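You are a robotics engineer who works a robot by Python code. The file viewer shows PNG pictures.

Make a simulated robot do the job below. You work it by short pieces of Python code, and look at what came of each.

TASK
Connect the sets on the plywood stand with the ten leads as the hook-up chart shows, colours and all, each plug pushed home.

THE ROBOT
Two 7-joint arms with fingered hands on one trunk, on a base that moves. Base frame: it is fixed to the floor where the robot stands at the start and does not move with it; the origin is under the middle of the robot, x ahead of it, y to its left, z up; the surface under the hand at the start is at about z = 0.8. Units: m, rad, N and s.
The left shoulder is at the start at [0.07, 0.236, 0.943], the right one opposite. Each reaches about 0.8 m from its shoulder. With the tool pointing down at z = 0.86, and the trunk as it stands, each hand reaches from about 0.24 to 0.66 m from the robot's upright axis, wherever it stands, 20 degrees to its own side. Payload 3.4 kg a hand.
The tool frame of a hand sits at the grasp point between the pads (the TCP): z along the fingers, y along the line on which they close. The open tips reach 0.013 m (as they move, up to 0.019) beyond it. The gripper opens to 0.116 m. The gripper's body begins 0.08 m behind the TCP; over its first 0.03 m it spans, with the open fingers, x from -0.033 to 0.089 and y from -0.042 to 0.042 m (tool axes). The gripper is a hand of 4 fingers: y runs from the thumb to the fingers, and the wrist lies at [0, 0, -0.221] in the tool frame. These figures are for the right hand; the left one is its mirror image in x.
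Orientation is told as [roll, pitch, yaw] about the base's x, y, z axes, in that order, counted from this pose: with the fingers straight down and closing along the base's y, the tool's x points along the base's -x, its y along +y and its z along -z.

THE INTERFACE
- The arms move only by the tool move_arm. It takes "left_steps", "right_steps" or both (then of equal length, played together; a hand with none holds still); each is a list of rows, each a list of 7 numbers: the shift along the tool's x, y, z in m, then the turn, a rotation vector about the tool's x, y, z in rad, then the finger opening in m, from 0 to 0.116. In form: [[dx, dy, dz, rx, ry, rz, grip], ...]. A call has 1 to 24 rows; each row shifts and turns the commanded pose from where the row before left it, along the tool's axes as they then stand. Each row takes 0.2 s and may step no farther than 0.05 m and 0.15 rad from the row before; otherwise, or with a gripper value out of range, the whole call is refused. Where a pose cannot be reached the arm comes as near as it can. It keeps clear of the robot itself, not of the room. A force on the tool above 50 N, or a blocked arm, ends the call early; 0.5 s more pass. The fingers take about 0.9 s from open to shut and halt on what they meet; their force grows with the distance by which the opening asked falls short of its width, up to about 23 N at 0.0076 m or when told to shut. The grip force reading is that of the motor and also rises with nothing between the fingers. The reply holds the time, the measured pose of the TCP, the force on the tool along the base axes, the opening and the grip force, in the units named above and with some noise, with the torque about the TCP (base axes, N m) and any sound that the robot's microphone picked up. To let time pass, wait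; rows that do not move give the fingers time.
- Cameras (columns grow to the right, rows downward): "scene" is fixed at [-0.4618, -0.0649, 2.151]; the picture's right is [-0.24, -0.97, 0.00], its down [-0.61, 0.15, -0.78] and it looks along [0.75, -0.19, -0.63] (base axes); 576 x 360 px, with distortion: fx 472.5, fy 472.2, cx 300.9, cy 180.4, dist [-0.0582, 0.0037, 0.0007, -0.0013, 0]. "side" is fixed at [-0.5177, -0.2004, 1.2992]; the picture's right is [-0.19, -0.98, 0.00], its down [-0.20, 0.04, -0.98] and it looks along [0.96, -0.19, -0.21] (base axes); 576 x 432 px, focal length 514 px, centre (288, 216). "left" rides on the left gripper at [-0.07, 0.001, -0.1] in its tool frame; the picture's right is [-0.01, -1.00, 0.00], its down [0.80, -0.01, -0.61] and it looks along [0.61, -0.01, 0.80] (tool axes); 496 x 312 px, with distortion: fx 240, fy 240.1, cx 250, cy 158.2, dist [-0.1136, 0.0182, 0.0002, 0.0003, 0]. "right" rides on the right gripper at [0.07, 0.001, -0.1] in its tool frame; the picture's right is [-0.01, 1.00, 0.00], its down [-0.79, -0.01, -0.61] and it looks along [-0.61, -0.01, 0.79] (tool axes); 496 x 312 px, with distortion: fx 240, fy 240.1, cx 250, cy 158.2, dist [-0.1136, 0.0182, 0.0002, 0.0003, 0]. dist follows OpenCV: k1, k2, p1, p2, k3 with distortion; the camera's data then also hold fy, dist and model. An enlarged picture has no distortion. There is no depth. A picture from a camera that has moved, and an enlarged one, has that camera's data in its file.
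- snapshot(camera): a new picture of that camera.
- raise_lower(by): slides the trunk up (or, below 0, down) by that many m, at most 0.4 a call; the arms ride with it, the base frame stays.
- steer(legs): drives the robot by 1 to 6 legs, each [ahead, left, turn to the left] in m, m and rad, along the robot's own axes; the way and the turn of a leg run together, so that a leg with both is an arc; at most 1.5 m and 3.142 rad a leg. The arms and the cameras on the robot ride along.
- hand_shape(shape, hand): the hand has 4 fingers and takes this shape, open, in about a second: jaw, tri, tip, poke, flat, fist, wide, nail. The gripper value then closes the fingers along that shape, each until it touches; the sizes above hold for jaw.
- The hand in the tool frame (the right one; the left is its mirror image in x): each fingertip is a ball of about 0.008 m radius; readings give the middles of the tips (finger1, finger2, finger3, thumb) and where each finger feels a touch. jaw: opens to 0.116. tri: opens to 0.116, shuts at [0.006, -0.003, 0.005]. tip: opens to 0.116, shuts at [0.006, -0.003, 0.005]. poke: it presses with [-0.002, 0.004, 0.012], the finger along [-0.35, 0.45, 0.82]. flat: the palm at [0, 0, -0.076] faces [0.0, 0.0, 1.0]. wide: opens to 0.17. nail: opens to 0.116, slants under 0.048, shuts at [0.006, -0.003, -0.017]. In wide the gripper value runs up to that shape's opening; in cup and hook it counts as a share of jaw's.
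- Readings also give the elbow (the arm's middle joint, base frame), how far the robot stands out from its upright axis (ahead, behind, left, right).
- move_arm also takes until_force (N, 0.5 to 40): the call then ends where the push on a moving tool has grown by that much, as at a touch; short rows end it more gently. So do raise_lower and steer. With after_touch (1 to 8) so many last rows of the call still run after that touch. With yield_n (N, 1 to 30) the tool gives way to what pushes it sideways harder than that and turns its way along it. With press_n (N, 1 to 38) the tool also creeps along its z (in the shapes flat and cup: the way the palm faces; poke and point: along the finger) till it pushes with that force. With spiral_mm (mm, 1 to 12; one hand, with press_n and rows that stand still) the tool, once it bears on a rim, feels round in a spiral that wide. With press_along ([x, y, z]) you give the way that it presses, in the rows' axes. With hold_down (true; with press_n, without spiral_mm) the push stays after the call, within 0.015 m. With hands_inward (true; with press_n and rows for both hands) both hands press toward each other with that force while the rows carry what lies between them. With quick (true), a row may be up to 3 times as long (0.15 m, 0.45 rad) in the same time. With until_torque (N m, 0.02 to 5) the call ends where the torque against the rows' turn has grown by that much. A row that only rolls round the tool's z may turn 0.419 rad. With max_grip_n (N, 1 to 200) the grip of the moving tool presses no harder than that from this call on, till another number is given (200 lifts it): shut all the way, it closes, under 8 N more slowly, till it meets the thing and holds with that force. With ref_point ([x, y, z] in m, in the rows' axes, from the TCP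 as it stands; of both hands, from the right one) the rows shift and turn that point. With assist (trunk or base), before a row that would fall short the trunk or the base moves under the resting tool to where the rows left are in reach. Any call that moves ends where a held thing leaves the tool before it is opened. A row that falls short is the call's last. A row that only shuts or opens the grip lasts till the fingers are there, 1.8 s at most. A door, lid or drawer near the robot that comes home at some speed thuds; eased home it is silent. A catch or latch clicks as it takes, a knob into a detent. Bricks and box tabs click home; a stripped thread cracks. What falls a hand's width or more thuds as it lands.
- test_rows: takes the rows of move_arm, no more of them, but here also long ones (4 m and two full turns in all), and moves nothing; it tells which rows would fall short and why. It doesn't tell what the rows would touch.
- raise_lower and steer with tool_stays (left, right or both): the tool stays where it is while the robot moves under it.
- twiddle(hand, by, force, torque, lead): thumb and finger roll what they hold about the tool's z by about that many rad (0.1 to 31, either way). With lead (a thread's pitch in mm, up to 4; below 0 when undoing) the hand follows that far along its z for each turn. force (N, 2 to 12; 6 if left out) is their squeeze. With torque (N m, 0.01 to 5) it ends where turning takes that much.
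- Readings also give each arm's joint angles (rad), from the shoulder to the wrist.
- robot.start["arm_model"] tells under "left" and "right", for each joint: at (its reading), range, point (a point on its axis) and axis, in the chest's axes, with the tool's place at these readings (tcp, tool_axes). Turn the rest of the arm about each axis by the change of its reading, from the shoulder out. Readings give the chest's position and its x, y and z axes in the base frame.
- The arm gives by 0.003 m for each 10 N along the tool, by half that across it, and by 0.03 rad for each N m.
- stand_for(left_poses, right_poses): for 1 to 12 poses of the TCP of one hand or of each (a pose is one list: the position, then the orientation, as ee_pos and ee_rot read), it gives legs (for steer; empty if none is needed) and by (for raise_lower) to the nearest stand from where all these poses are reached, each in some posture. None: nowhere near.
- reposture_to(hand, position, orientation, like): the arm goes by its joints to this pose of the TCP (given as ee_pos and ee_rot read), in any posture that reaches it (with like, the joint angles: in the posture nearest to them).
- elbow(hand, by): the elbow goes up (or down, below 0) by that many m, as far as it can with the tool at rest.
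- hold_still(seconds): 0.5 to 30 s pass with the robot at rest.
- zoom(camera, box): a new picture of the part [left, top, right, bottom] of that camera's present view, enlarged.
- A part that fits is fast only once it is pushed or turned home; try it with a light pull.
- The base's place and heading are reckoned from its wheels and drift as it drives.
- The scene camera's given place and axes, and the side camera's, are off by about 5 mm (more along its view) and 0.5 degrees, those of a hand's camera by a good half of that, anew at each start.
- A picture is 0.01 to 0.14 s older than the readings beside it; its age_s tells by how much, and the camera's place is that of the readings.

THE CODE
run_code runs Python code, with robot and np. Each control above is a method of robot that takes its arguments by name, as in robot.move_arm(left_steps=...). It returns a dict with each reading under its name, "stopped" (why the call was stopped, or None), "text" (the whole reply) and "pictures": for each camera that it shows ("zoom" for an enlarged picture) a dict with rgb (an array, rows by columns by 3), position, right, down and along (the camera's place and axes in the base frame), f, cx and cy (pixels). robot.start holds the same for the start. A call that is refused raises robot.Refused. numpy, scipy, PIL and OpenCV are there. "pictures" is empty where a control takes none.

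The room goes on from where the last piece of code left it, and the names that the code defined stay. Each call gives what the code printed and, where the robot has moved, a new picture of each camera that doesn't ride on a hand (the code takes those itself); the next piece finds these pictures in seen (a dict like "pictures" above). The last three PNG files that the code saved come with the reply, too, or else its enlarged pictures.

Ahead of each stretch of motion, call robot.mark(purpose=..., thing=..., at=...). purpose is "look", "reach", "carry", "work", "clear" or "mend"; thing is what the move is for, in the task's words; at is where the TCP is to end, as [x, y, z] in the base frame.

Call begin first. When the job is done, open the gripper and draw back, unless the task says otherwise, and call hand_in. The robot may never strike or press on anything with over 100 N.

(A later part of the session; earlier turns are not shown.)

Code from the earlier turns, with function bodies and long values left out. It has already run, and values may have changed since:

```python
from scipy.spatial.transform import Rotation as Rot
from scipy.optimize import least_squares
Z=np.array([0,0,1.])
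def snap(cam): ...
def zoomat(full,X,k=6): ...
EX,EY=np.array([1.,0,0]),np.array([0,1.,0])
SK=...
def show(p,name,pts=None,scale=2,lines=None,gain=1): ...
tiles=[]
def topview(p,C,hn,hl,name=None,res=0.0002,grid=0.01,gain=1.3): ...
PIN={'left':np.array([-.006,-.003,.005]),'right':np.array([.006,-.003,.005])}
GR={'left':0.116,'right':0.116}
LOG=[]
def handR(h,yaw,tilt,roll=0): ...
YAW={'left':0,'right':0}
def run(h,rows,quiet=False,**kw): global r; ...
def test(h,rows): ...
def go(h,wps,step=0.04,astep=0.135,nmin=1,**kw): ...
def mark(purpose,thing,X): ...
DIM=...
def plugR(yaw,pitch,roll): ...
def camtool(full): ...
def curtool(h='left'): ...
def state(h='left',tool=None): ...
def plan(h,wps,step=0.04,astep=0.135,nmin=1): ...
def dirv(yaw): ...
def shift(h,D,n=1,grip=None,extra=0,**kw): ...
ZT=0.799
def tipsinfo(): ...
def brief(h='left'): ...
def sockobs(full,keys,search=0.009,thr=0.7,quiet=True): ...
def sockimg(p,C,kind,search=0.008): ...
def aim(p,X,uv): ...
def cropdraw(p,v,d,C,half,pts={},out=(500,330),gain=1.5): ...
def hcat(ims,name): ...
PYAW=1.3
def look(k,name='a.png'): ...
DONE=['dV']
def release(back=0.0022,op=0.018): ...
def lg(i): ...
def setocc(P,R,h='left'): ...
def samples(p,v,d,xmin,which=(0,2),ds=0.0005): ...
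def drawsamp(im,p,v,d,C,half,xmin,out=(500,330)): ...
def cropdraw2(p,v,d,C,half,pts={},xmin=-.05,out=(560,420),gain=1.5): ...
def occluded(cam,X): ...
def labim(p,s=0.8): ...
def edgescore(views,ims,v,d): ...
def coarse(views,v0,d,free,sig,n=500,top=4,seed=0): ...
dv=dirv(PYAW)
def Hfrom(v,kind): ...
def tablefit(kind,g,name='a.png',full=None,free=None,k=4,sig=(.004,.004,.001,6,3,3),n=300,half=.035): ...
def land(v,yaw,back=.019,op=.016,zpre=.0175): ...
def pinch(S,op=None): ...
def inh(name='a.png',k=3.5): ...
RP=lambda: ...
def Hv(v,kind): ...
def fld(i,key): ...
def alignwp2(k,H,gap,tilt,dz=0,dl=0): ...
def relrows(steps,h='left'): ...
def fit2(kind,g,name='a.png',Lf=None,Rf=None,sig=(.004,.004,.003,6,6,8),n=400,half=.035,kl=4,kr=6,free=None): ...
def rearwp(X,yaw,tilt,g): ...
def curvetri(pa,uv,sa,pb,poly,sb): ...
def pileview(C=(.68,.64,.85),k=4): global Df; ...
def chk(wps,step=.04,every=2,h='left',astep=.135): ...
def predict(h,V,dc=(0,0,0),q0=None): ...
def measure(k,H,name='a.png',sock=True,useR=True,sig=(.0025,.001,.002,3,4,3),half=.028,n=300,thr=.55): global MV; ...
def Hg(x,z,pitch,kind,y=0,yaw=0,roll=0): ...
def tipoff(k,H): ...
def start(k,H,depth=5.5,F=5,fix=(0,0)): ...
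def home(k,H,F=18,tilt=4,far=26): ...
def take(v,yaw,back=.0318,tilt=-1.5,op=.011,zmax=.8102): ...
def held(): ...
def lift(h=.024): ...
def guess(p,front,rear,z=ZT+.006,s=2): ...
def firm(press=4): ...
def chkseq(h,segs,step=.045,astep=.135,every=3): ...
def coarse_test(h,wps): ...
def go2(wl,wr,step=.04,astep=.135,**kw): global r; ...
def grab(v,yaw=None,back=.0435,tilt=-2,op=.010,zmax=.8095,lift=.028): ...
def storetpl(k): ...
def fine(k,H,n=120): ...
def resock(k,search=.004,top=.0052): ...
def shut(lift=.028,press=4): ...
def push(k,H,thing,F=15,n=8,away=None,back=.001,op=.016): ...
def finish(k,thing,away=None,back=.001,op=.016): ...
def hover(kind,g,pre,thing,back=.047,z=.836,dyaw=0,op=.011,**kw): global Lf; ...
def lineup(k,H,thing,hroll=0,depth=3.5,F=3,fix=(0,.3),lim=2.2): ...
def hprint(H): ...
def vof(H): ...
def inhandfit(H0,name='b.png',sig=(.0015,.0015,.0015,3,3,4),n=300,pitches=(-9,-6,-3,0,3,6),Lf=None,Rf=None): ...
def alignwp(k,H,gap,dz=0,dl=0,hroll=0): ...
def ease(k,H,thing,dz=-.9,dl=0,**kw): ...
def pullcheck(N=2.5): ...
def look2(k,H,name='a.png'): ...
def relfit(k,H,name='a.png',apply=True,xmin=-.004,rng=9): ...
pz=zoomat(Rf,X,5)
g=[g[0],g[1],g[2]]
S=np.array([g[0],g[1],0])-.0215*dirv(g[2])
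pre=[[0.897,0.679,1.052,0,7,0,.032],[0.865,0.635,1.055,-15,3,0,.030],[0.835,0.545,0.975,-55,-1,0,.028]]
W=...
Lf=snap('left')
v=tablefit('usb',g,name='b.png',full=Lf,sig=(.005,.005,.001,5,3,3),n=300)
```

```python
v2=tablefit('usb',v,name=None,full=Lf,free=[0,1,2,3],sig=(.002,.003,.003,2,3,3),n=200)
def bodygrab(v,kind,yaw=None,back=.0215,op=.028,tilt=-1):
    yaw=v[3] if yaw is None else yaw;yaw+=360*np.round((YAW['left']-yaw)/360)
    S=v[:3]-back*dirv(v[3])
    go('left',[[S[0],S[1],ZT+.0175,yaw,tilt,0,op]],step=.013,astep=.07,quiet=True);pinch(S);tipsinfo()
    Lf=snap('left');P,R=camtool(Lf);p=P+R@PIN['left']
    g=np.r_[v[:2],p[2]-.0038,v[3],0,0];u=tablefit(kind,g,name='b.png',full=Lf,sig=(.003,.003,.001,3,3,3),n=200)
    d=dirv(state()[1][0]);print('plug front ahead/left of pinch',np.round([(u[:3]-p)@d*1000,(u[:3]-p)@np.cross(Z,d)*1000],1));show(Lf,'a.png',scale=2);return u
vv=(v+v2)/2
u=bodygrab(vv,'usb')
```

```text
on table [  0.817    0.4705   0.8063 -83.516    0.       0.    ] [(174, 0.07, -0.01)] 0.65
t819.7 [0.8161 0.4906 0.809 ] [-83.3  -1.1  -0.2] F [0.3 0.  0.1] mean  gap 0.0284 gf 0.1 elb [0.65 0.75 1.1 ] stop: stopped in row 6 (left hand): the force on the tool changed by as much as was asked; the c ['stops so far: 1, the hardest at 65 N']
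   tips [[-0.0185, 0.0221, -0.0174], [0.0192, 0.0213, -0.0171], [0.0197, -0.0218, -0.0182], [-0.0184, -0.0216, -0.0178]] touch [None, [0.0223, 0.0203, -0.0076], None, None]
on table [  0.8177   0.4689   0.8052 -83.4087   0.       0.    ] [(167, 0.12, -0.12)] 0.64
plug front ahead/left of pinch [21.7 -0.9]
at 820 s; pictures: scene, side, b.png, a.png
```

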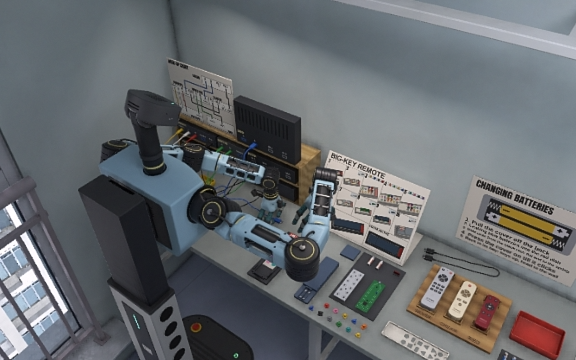

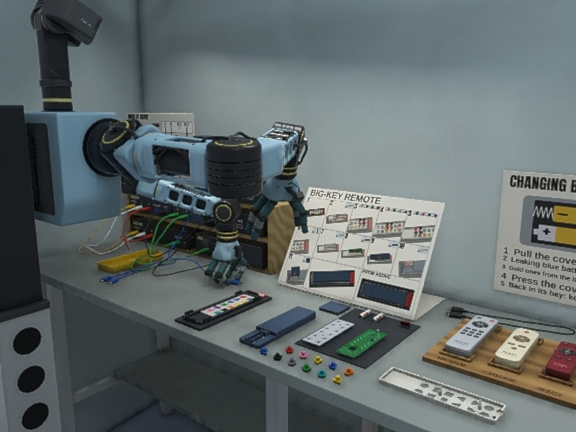

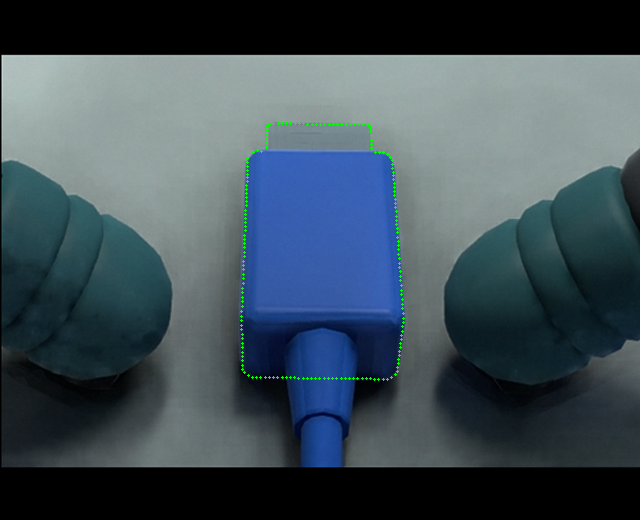

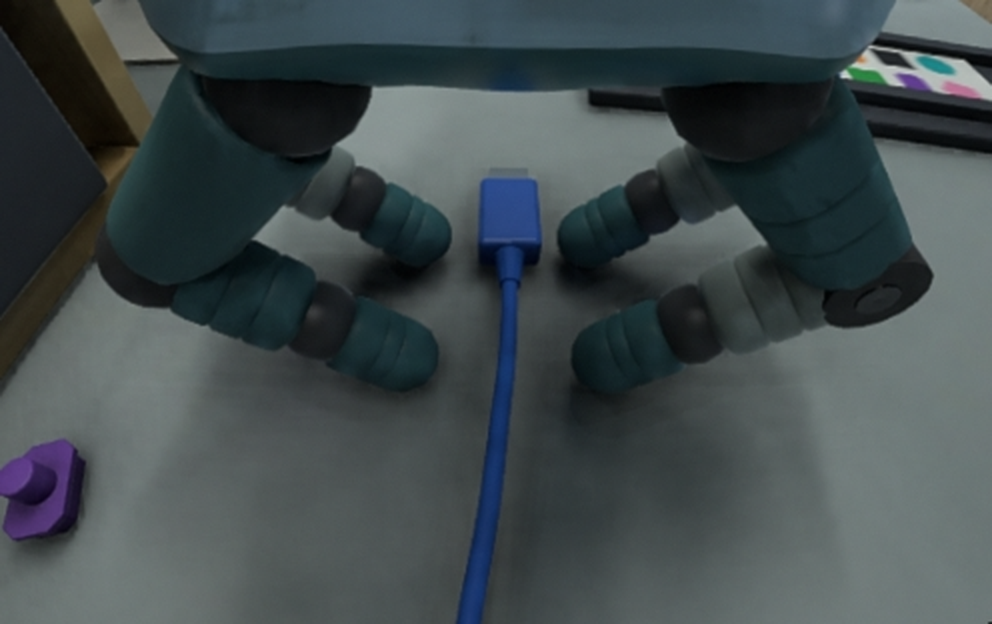

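```python
shift('left',[0,0,0],n=1,grip=0,press_n=3,max_grip_n=6,extra=2);tipsinfo()
firm(press=3)
mark('carry','blue lead second plug',SK['hP']-dv*.05)
r=robot.raise_lower(by=0.055);brief('left');tipsinfo()
H0=inhandfit(Hg(22.5,1.6,0,'usb',y=-1,yaw=1,roll=0),name='b.png',sig=(.001,.001,.001,2,2,3))
Rf=snap('right');show(Rf,'a.png',scale=2.4,gain=1.3)
```

```text
t822.7 [0.8146 0.4915 0.8067] [-83.2  -1.1  -0.2] F [-0.2 -1.6  2.1] mean [ 0.  -0.8  2.9] gap 0.0022 gf 6.1 elb [0.65 0.75 1.1 ] stop:  ['stops so far: 1, the hardest at 65 N']
   tips [[-0.0185, 0.0068, -0.0174], [0.019, 0.0137, -0.018], [0.0192, -0.0136, -0.0179], [-0.019, -0.0058, -0.0164]] touch [None, [0.0192, 0.009, -0.0181], [0.0193, -0.0085, -0.0176], None]
t824.0 [0.8147 0.4916 0.8072] [-83.3  -0.9  -0.2] F [ 0.2 -0.1  4.2] mean [-0.5 -0.1  1.9] gap 0.0011 gf 21.5 elb [0.65 0.75 1.11] stop:  ['stops so far: 1, the hardest at 65 N']
   tips [[-0.0194, 0.0058, -0.0184], [0.0189, 0.0129, -0.0192], [0.0188, -0.0132, -0.0188], [-0.0191, -0.0044, -0.0187]] touch [None, [0.02, 0.0084, -0.0175], [0.0193, -0.0084, -0.0185], None]
t825.5 [0.8163 0.4912 0.8599] [-83.3  -1.2  -0.4] F [-0.1  0.5 -0.1] mean  gap 0.0011 gf 21.9 elb [0.65 0.75 1.16] stop:  ['stops so far: 1, the hardest at 65 N']
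   tips [[-0.0194, 0.0058, -0.0184], [0.0189, 0.0129, -0.0192], [0.0188, -0.0132, -0.0188], [-0.0191, -0.0044, -0.0187]] touch [None, [0.019, 0.0087, -0.0186], [0.018, -0.0081, -0.0185], None]
in hand [22.4 -0.9  2.2] [1.1 1.7 0.3]
[  0.8198   0.4691   0.8573 -82.2477   0.5562  -0.1273] [(109, 0.08, -0.01), (98, 0.06, -0.05)] 1.34 right shift mm 4.4 -1.9
at 826 s; pictures: scene, side, b.png, a.png
```

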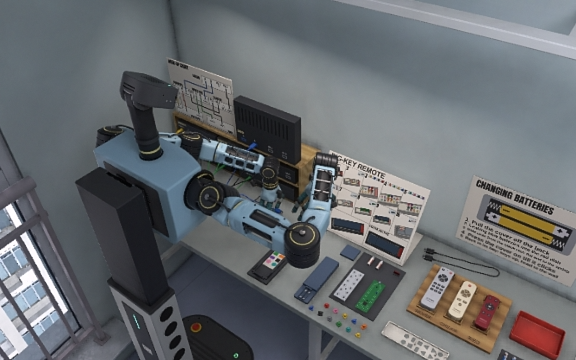

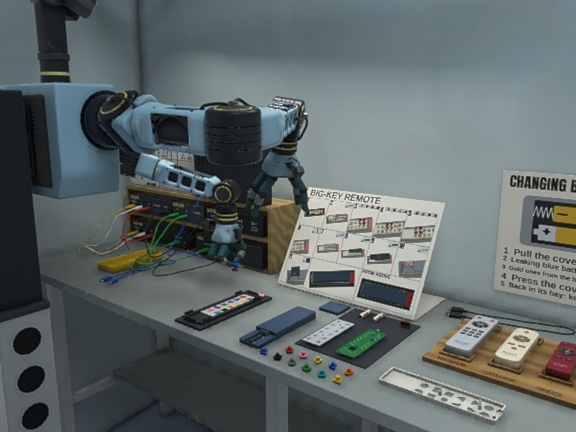

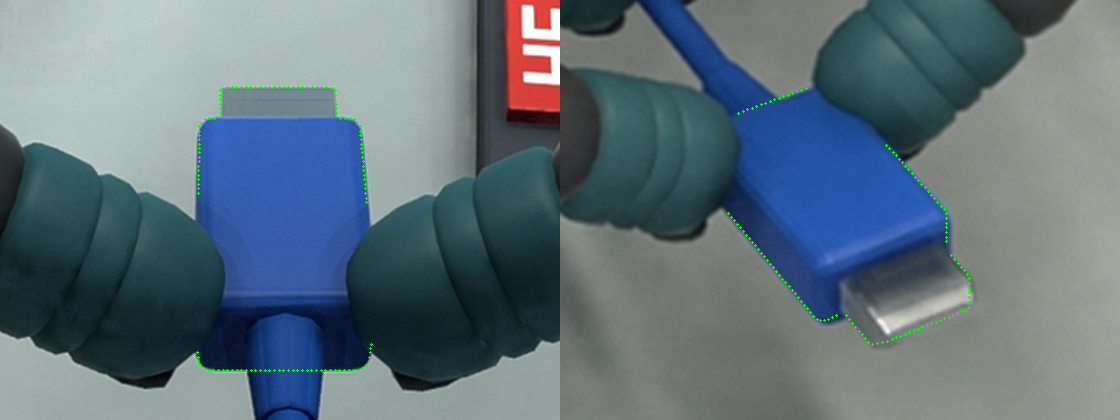

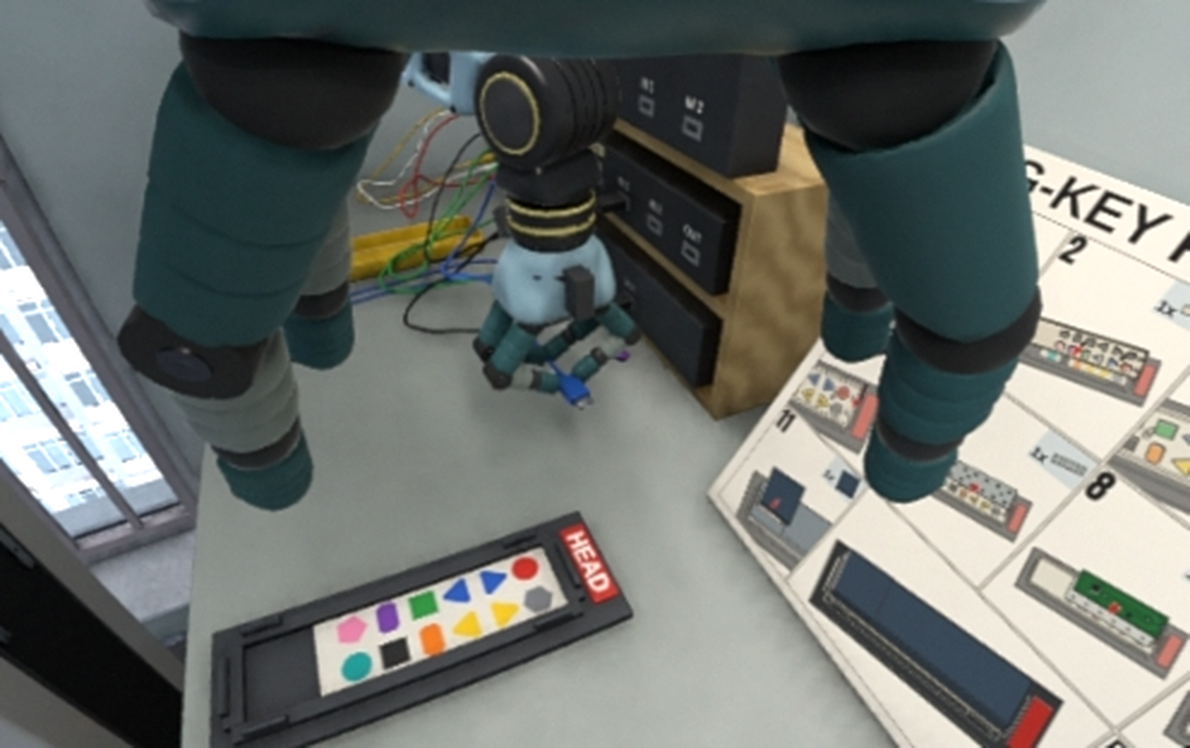

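```python
def alignwp3(k,H,gap,tilt,hroll=0,dz=0,dl=0):
    d=DIM[H['kind']]
    ya=least_squares(lambda x:(handR('left',x[0],tilt,hroll)@H['R'][:,0])@np.cross(Z,dv),[PYAW]).x[0];R=handR('left',ya,tilt,hroll)
    ax=R@H['R'][:,0];rt=d.get('rt',.002)
    c=SK[k]-dv*(gap+rt)+Z*dz+EY*dl;front=c-ax*(d['Lt']-rt);P=front-R@H['front']
    return [*(P+R@PIN['left']),ya,tilt,hroll,GR['left']]
k='hP'
w=alignwp3(k,H0,.03,3,2,dz=.003);print(np.round(w,4))
W=[[0.785,0.505,0.915,-62,0,0,0],[0.73,0.58,0.965,-25,2,0,0],[0.715,0.70,0.975,-3,3,0,0],[0.755,0.785,0.968,0,3,1,0],[0.825,0.782,0.95,0,3,2,0],w]
rows,V=plan('left',W,step=.035);tt=test('left',rows);print(len(rows),tt[:200])
if 'every row' in tt:
    go('left',W,step=.035);tipsinfo()
    Lf=snap('left');Rf=snap('right');show(Lf,'a.png',scale=2,gain=1.3);show(zoomat(Rf,SK[k]+[-.04,0,.01],3),'b.png',scale=2,gain=1.4)
```

```text
[0.8707 0.7722 0.9371 0.3902 3.     2.     0.    ]
19 every row is in reach
left fingertips at the last pose, as now bent (base frame): [[1.128, -0.134, 0.936], [1.147, -0.168, 0.939], [1.167, -0.151, 0.94], [1.136, -0.127, 0.936]]
t830.0 [0.8752 0.7704 0.9362] [0.3 3.  1.5] F [ 0.4 -0.  -0.3] mean  gap 0.0011 gf 21.9 elb [0.63 0.98 1.18] stop:  ['stops so far: 1, the hardest at 65 N']
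   tips [[-0.0194, 0.0058, -0.0184], [0.0189, 0.0129, -0.0192], [0.0188, -0.0132, -0.0188], [-0.0191, -0.0044, -0.0187]] touch [None, [0.0191, 0.0088, -0.0198], [0.0192, -0.0081, -0.0189], None]
at 832 s; pictures: scene, side, a.png, b.png
```

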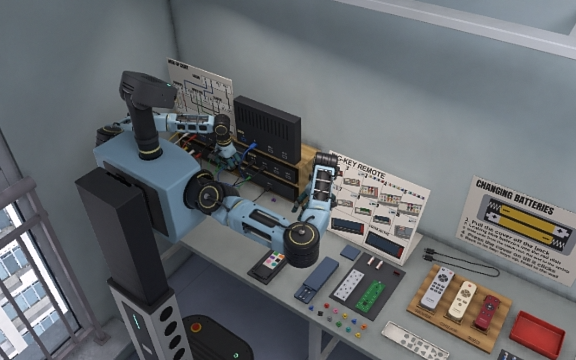

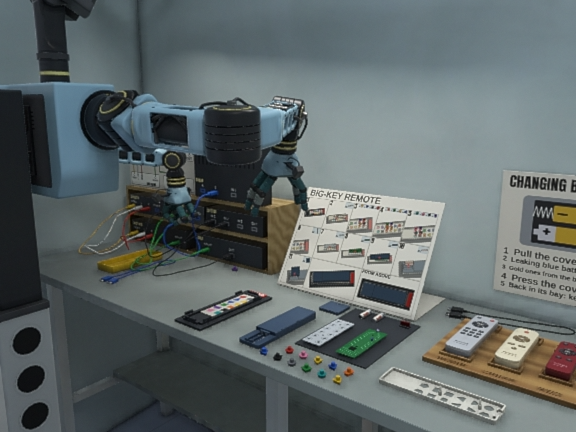

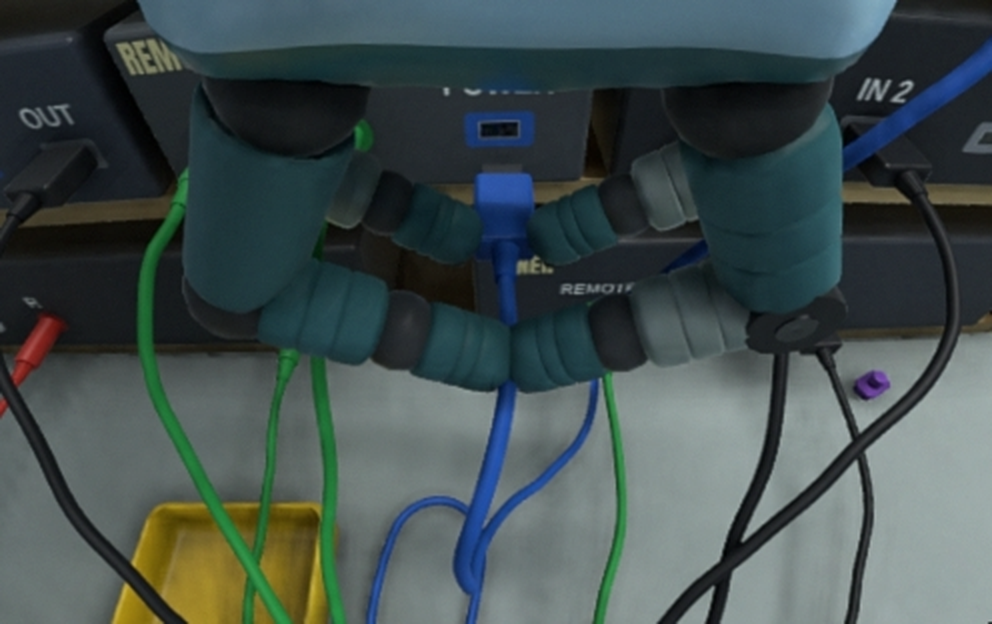

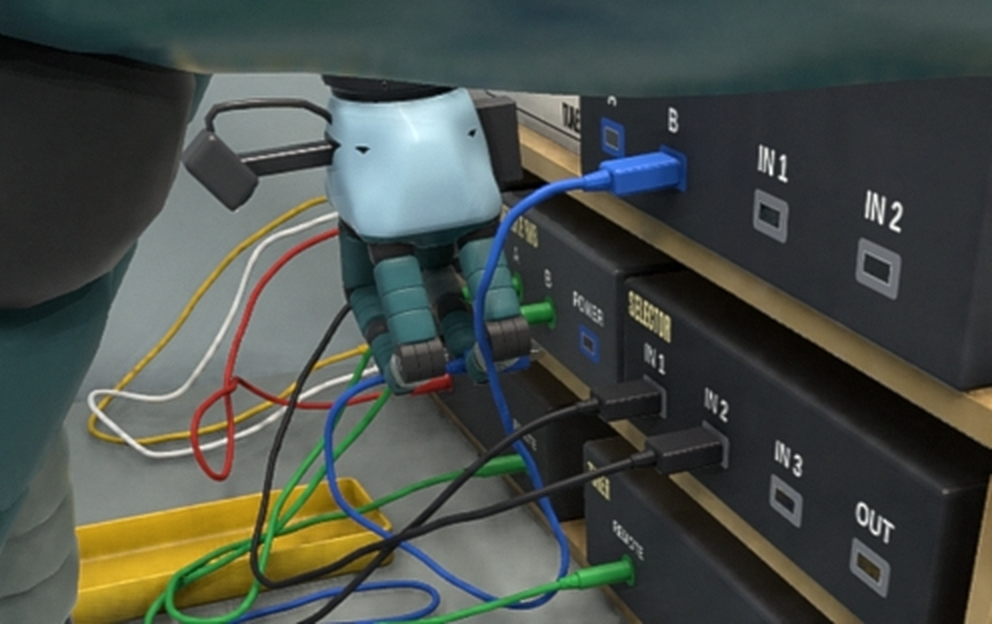

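```python
def leftsock(k,thr=.55):
    Lf=snap('left');setocc(*camtool(Lf));o=sockobs(Lf,[k],search=0.007,thr=thr);tiles.clear()
    if k not in o: print('socket not found');return
    Y,ps=o[k];dr=Y-ps['position'];dr/=np.linalg.norm(dr);X0=SK[k]
    Y=Y+dr*((X0-Y)@dr);print('socket moved',np.round((Y-X0)*1000,1));SK[k]=Y
def leftH(H,sig=(.0005,.0006,.0005,1.5,1,1.5)):
    Lf=snap('left');P,R=camtool(Lf);setocc(P,R);e=Rot.from_matrix(R@H['R']).as_euler('ZYX',degrees=True);v0=np.r_[P+R@H['front'],e[0],-e[1],e[2]]
    pl=zoomat(Lf,v0[:3]-.010*dirv(v0[3]),3.6);v,rms,sc=coarse([(pl,-.05,.15)],v0,DIM[H['kind']],[0,1,2,3,4,5],sig,n=120)
    H2=dict(front=R.T@(v[:3]-P),R=R.T@plugR(*v[3:6]),kind=H['kind']);hprint(H2);print(rms,sc);return H2
leftsock(k);H=leftH(H0);t,dr=relfit(k,H,apply=False);print(tipoff(k,H))
```

```text
socket moved [ 0.2 -1.7  0.3]
in hand [21.6 -0.7  1.8] [ 0.4  0.6 -0.7]
[(109, 0.07, -0.02)] 0.63
right cam: socket off [1.6 0.5] 0.8 plug off 8.0 -8.1 0.36 -> along left ray -2.5 mm, across 10.4
(array([26.5117,  0.6008, -2.0483]), np.float64(3.5865708476070783))
at 842 s; pictures: a.png
```

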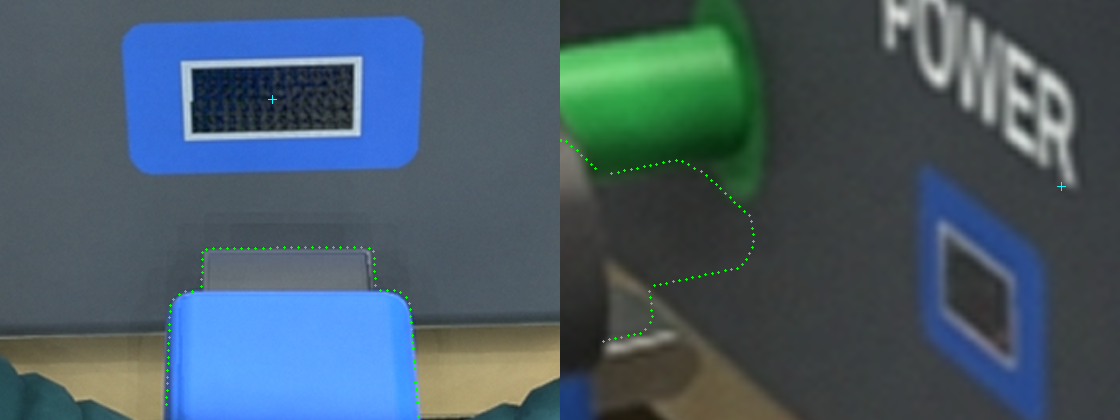

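```python
SK[k]=SK[k]-dr*.0023;H=dict(H);H['front']=(H['front']+H0['front'])/2;storetpl(k)
mark('work','blue lead into hub POWER',SK[k]-dv*.023)
go('left',[alignwp3(k,H,.005,3,2)],step=.008,astep=.05);tipsinfo()
resock(k);print(tipoff(k,H))
def look3(k,name='a.png',half=.022):
    Lf=snap('left');Rf=snap('right');C=SK[k]-dv*.008;pl=zoomat(Lf,C,4.5);pr=zoomat(Rf,C,6)
    hcat([cropdraw(pl,None,None,C,half,{},(560,420),1.5),cropdraw(pr,None,None,C,half,{},(560,420),1.8)],name);return Lf,Rf
Lf,Rf=look3(k);show(zoomat(Lf,SK['hB']-dv*.01,2.5),'b.png',scale=2,gain=1.4)
```

```text
t847.5 [0.892  0.7705 0.9365] [0.8 3.4 1.9] F [ 0.1 -0.6 -0.1] mean  gap 0.0011 gf 22.0 elb [0.63 0.97 1.18] stop:  ['stops so far: 1, the hardest at 65 N']
   tips [[-0.0194, 0.0058, -0.0184], [0.0189, 0.0129, -0.0192], [0.0188, -0.0132, -0.0188], [-0.0191, -0.0044, -0.0187]] touch [None, [0.0189, 0.0092, -0.0189], [0.0187, -0.0078, -0.0193], None]
socket re-found, moved [ 0.3 -0.9  0.5] 0.97
(array([ 7.6305, -0.3589, -0.5839]), np.float64(3.9318957798023777))
at 852 s; pictures: scene, side, a.png, b.png
```

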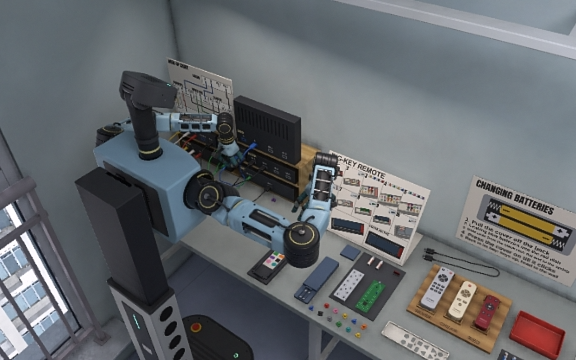

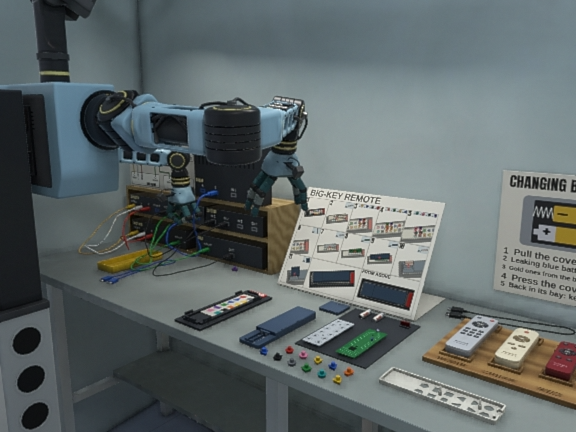

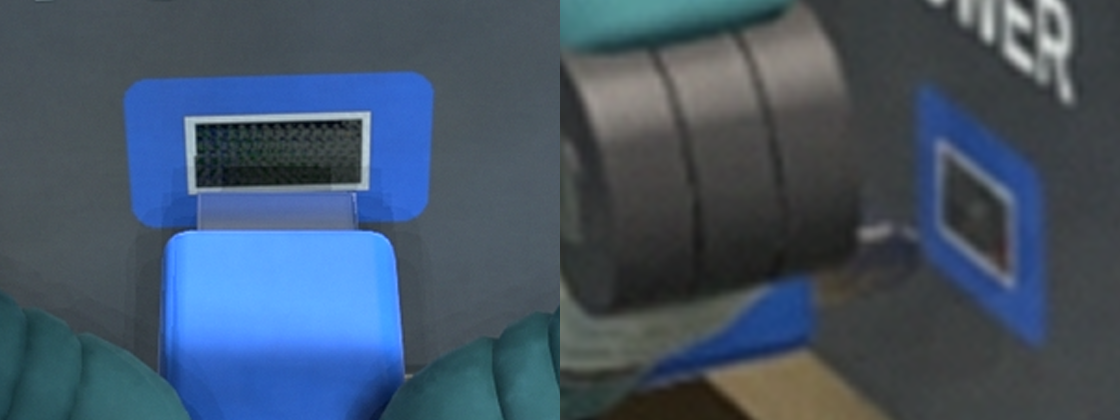

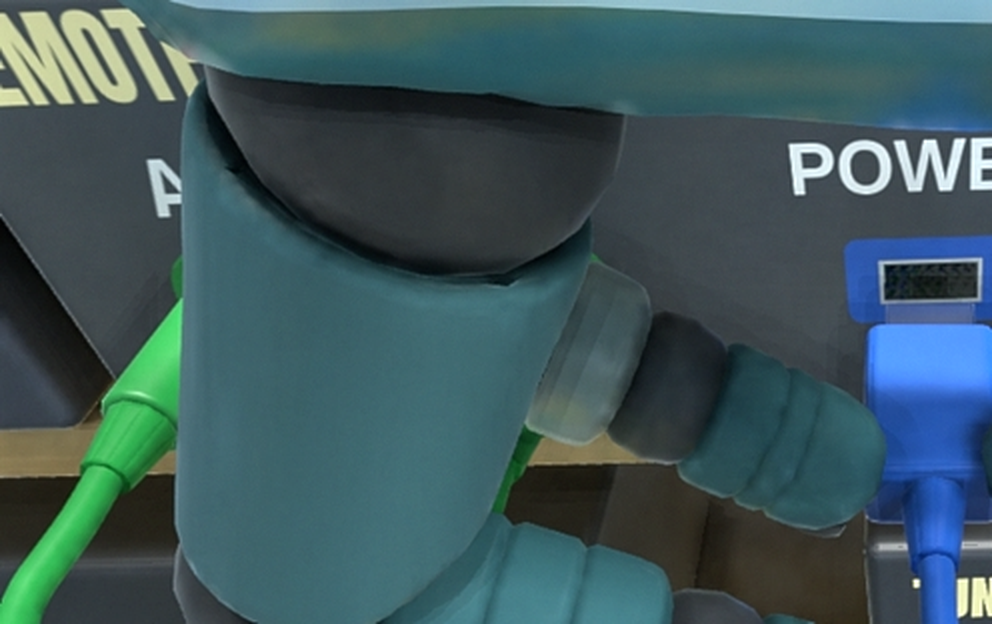

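```python
run('left',relrows([(2.5,-.2,-.2,0),(2.5,0,0,0),(2.2,0,0,0),(1.5,0,0,.3),(1.5,0,0,.7),(1.2,0,0,.8)]),until_force=6);print(tipoff(k,H));tipsinfo();print(r['left_wrist_torque'])
Lf,Rf=look3(k)
```

```text
t857.5 [0.9028 0.7718 0.9344] [0.9 4.7 2.2] F [-3.4  0.2 -0.9] mean  gap 0.0011 gf 21.3 elb [0.63 0.96 1.18] stop: stopped in row 6 (left hand): the force on the tool changed by as much as was asked; the c ['stops so far: 1, the hardest at 65 N']
(array([-3.2831, -1.4308,  0.6896]), np.float64(5.2680743947395765))
   tips [[-0.0194, 0.0058, -0.0184], [0.0189, 0.0129, -0.0192], [0.0188, -0.0132, -0.0188], [-0.0191, -0.0044, -0.0187]] touch [None, [0.0186, 0.009, -0.0192], [0.0191, -0.008, -0.0193], None]
[-0.04, -0.05, 0.01]
at 858 s; pictures: scene, side, a.png
```

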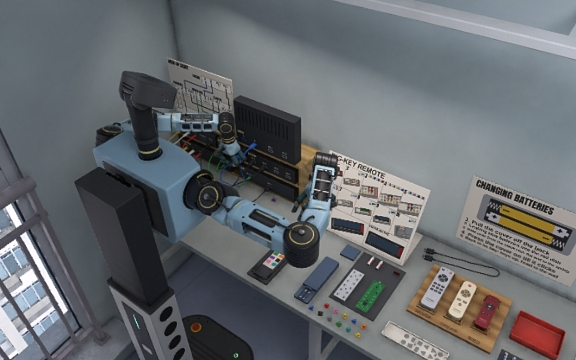

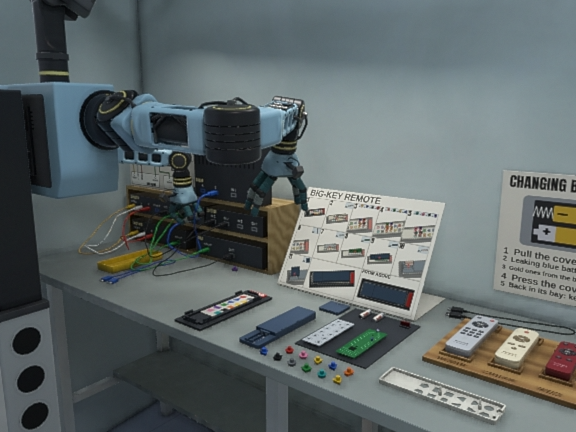

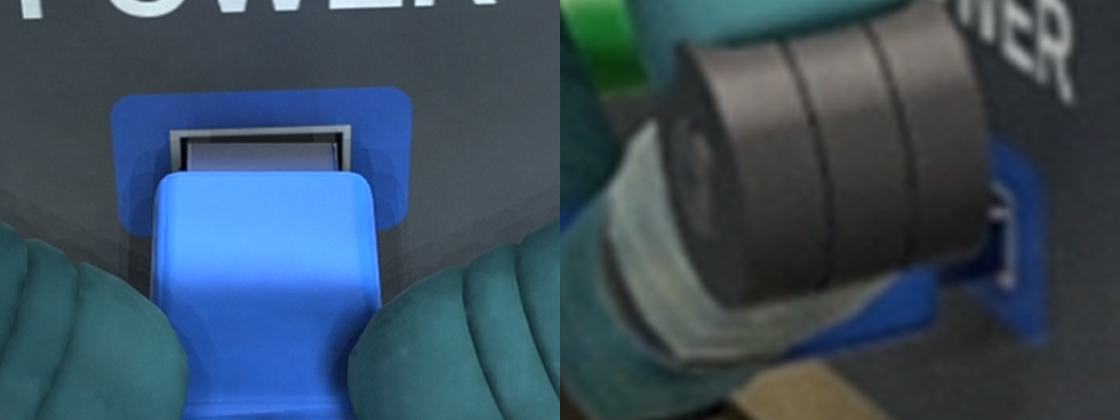

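```python
def bodyhome(k,H,F=13,up=(.6,.5,.2)):
    i0=len(LOG)
    run('left',relrows([(1.5,0,up[0],1.0),(1.5,0,up[1],1.0),(1.5,0,up[2],1.0),(1.5,0,0,.8),(1.5,0,0,.4),(1.5,0,0,0),(1.5,0,0,0)]),until_force=F);print(tipoff(k,H));tipsinfo()
    hd=[l for t_ in LOG[i0:] for l in t_.split('\n') if 'heard' in l];print(r['left_wrist_torque'],hd);look(k,'a.png');return any('snap' in l for l in hd)
def bodyfinish(k,thing,op=.030):
    pullcheck();look(k,'b.png');mark('clear',thing,state()[0]+[-.04,0,.04])
    run('left',[[*map(float,curtool()[1].T@(dv*.001)),0,0,0,.012],[0,0,0,0,0,0,.022],[0,0,0,0,0,0,op]]);DONE.append(k);tipsinfo()
ok=bodyhome(k,H)
```

```text
t859.3 [0.9082 0.7715 0.9365] [0.8 8.5 2.3] F [-12.2  -0.3  -0.2] mean  gap 0.0011 gf 21.8 elb [0.63 0.97 1.18] stop:  ['heard: snap', 'stops so far: 1, the hardest at 65 N']
(array([-8.5782, -0.9252, -3.3038]), np.float64(9.108082223345646))
   tips [[-0.0194, 0.0058, -0.0184], [0.0189, 0.0129, -0.0192], [0.0188, -0.0132, -0.0188], [-0.0191, -0.0044, -0.0187]] touch [None, [0.0185, 0.009, -0.0187], [0.0191, -0.0078, -0.0192], None]
[-0.11, -0.12, -0.03] ['heard: snap']
at 859 s; pictures: scene, side, a.png
```

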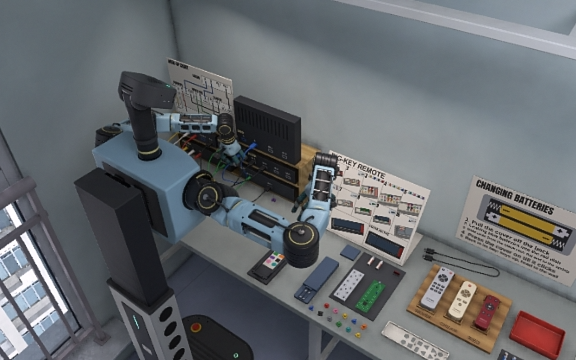

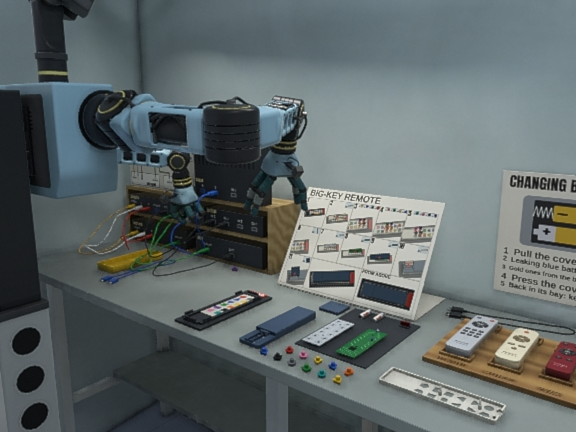

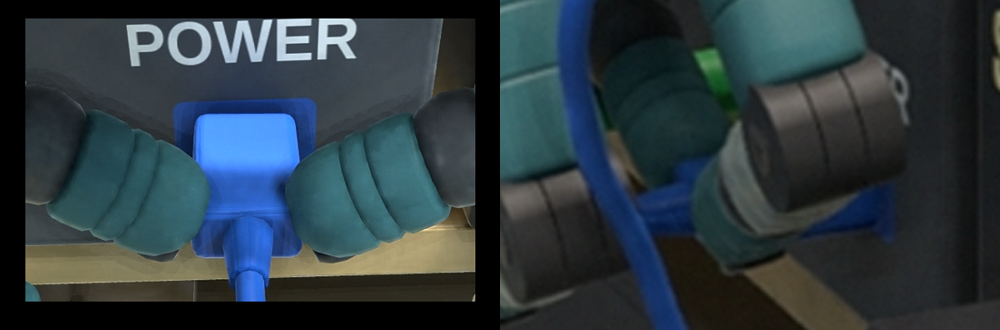

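```python
pullcheck();look(k,'b.png');mark('clear','blue lead second plug',state()[0]+[-.04,0,.04])
R_=curtool()[1]
run('left',[[*map(float,R_.T@(dv*.001)),0,0,0,.012],[0,0,0,0,0,0,.021],[*map(float,R_.T@(Z*.0015)),0,0,0,.025]]);DONE.append(k);tipsinfo()
Lf=snap('left');Rf=snap('right');show(Lf,'a.png',scale=2,gain=1.3)
show(zoomat(Rf,[.72,.78,.85],2.2),'c.png',scale=2.2,gain=1.4)
```

```text
pull 6.1 N, hand back 0.0 mm None []
t863.9 [0.9064 0.774  0.9385] [0.9 8.5 2.4] F [-0.8  0.3 -0.3] mean  gap 0.0245 gf 0.1 elb [0.63 0.97 1.18] stop:  ['stops so far: 1, the hardest at 65 N']
   tips [[-0.0198, 0.02, -0.0163], [0.0196, 0.0199, -0.0169], [0.0185, -0.0197, -0.0167], [-0.0191, -0.0201, -0.018]] touch None
at 864 s; pictures: scene, side, b.png, a.png, c.png
```

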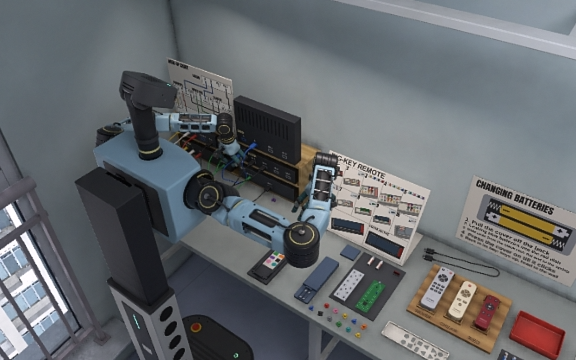

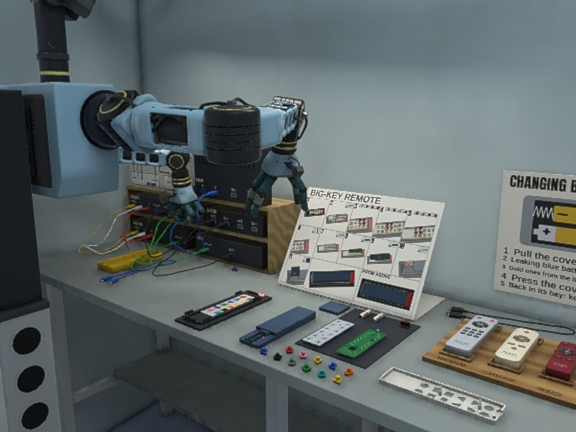

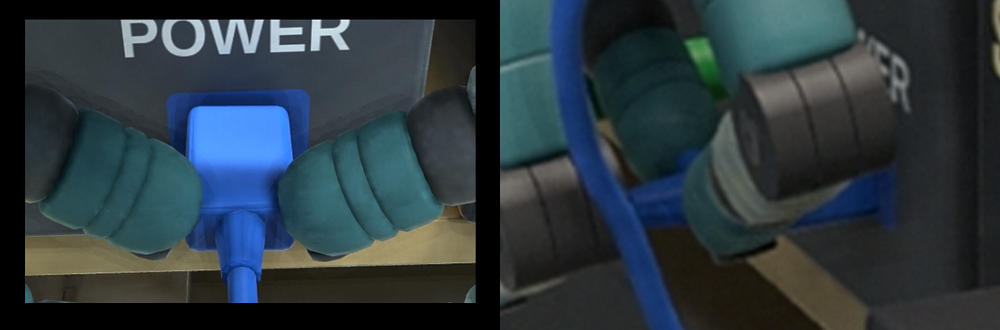

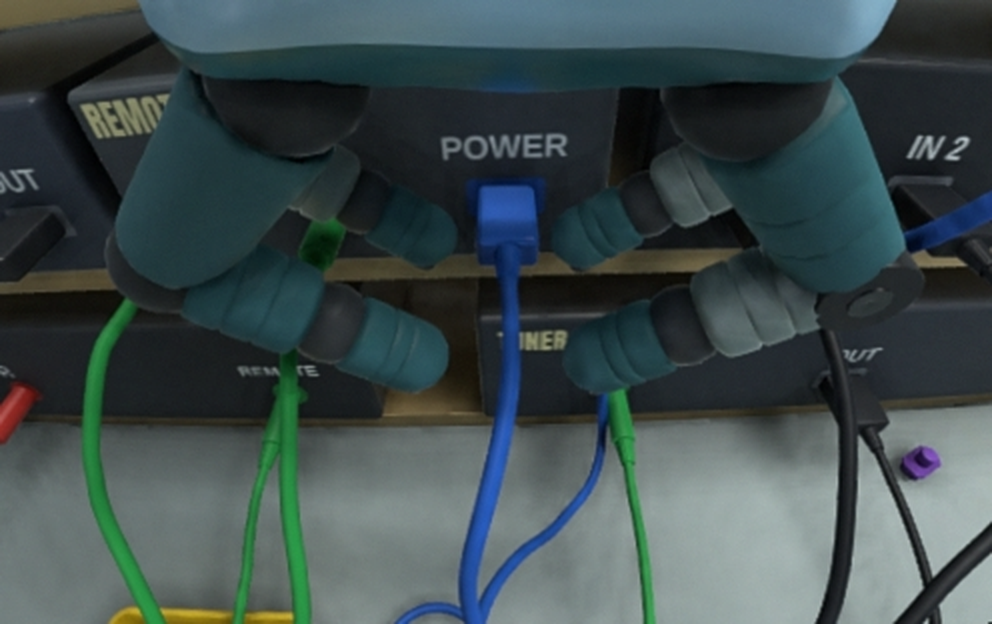

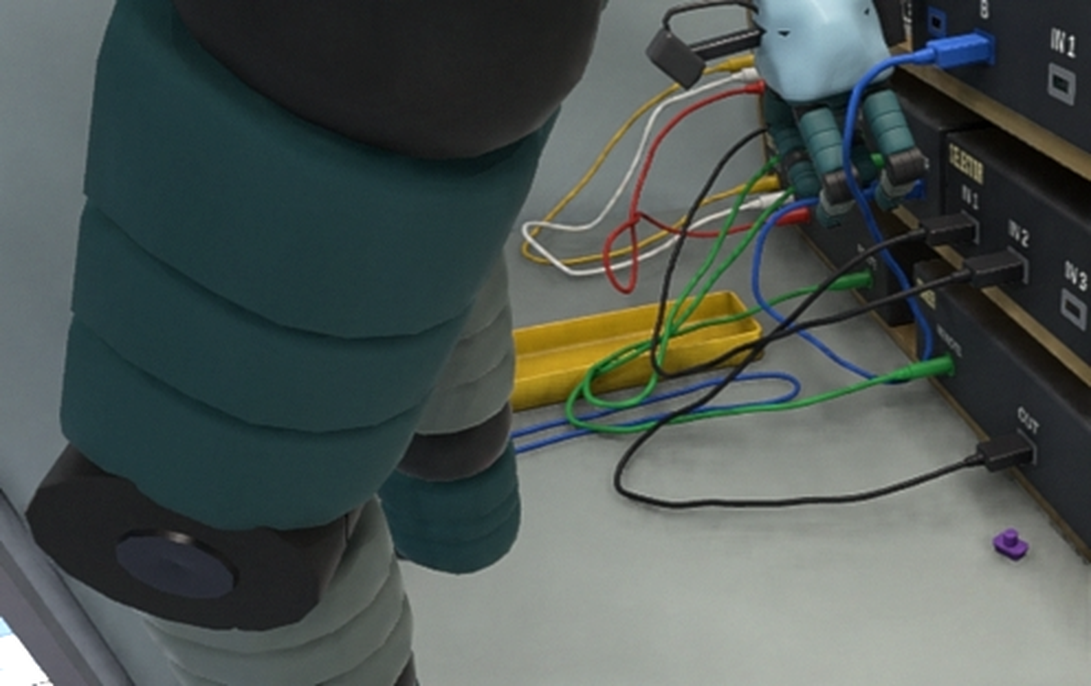

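```python
Sd=snap('side');pz=zoomat(Sd,[.66,.80,.81],6);show(pz,'a.png',scale=2,gain=1.3,pts={'p1':[.60,.795,.804],'p2':[.605,.765,.804],'t':[.64,.83,.824]})
topview(pz,[0.66,0.80,ZT+.005],.12,.12,'b.png',res=.0003,grid=.02)
Sc=snap('scene');pz2=zoomat(Sc,[.66,.80,.81],6);show(pz2,'c.png',scale=2,gain=1.3)
```

```text
at 864 s; pictures: a.png, b.png, c.png
```

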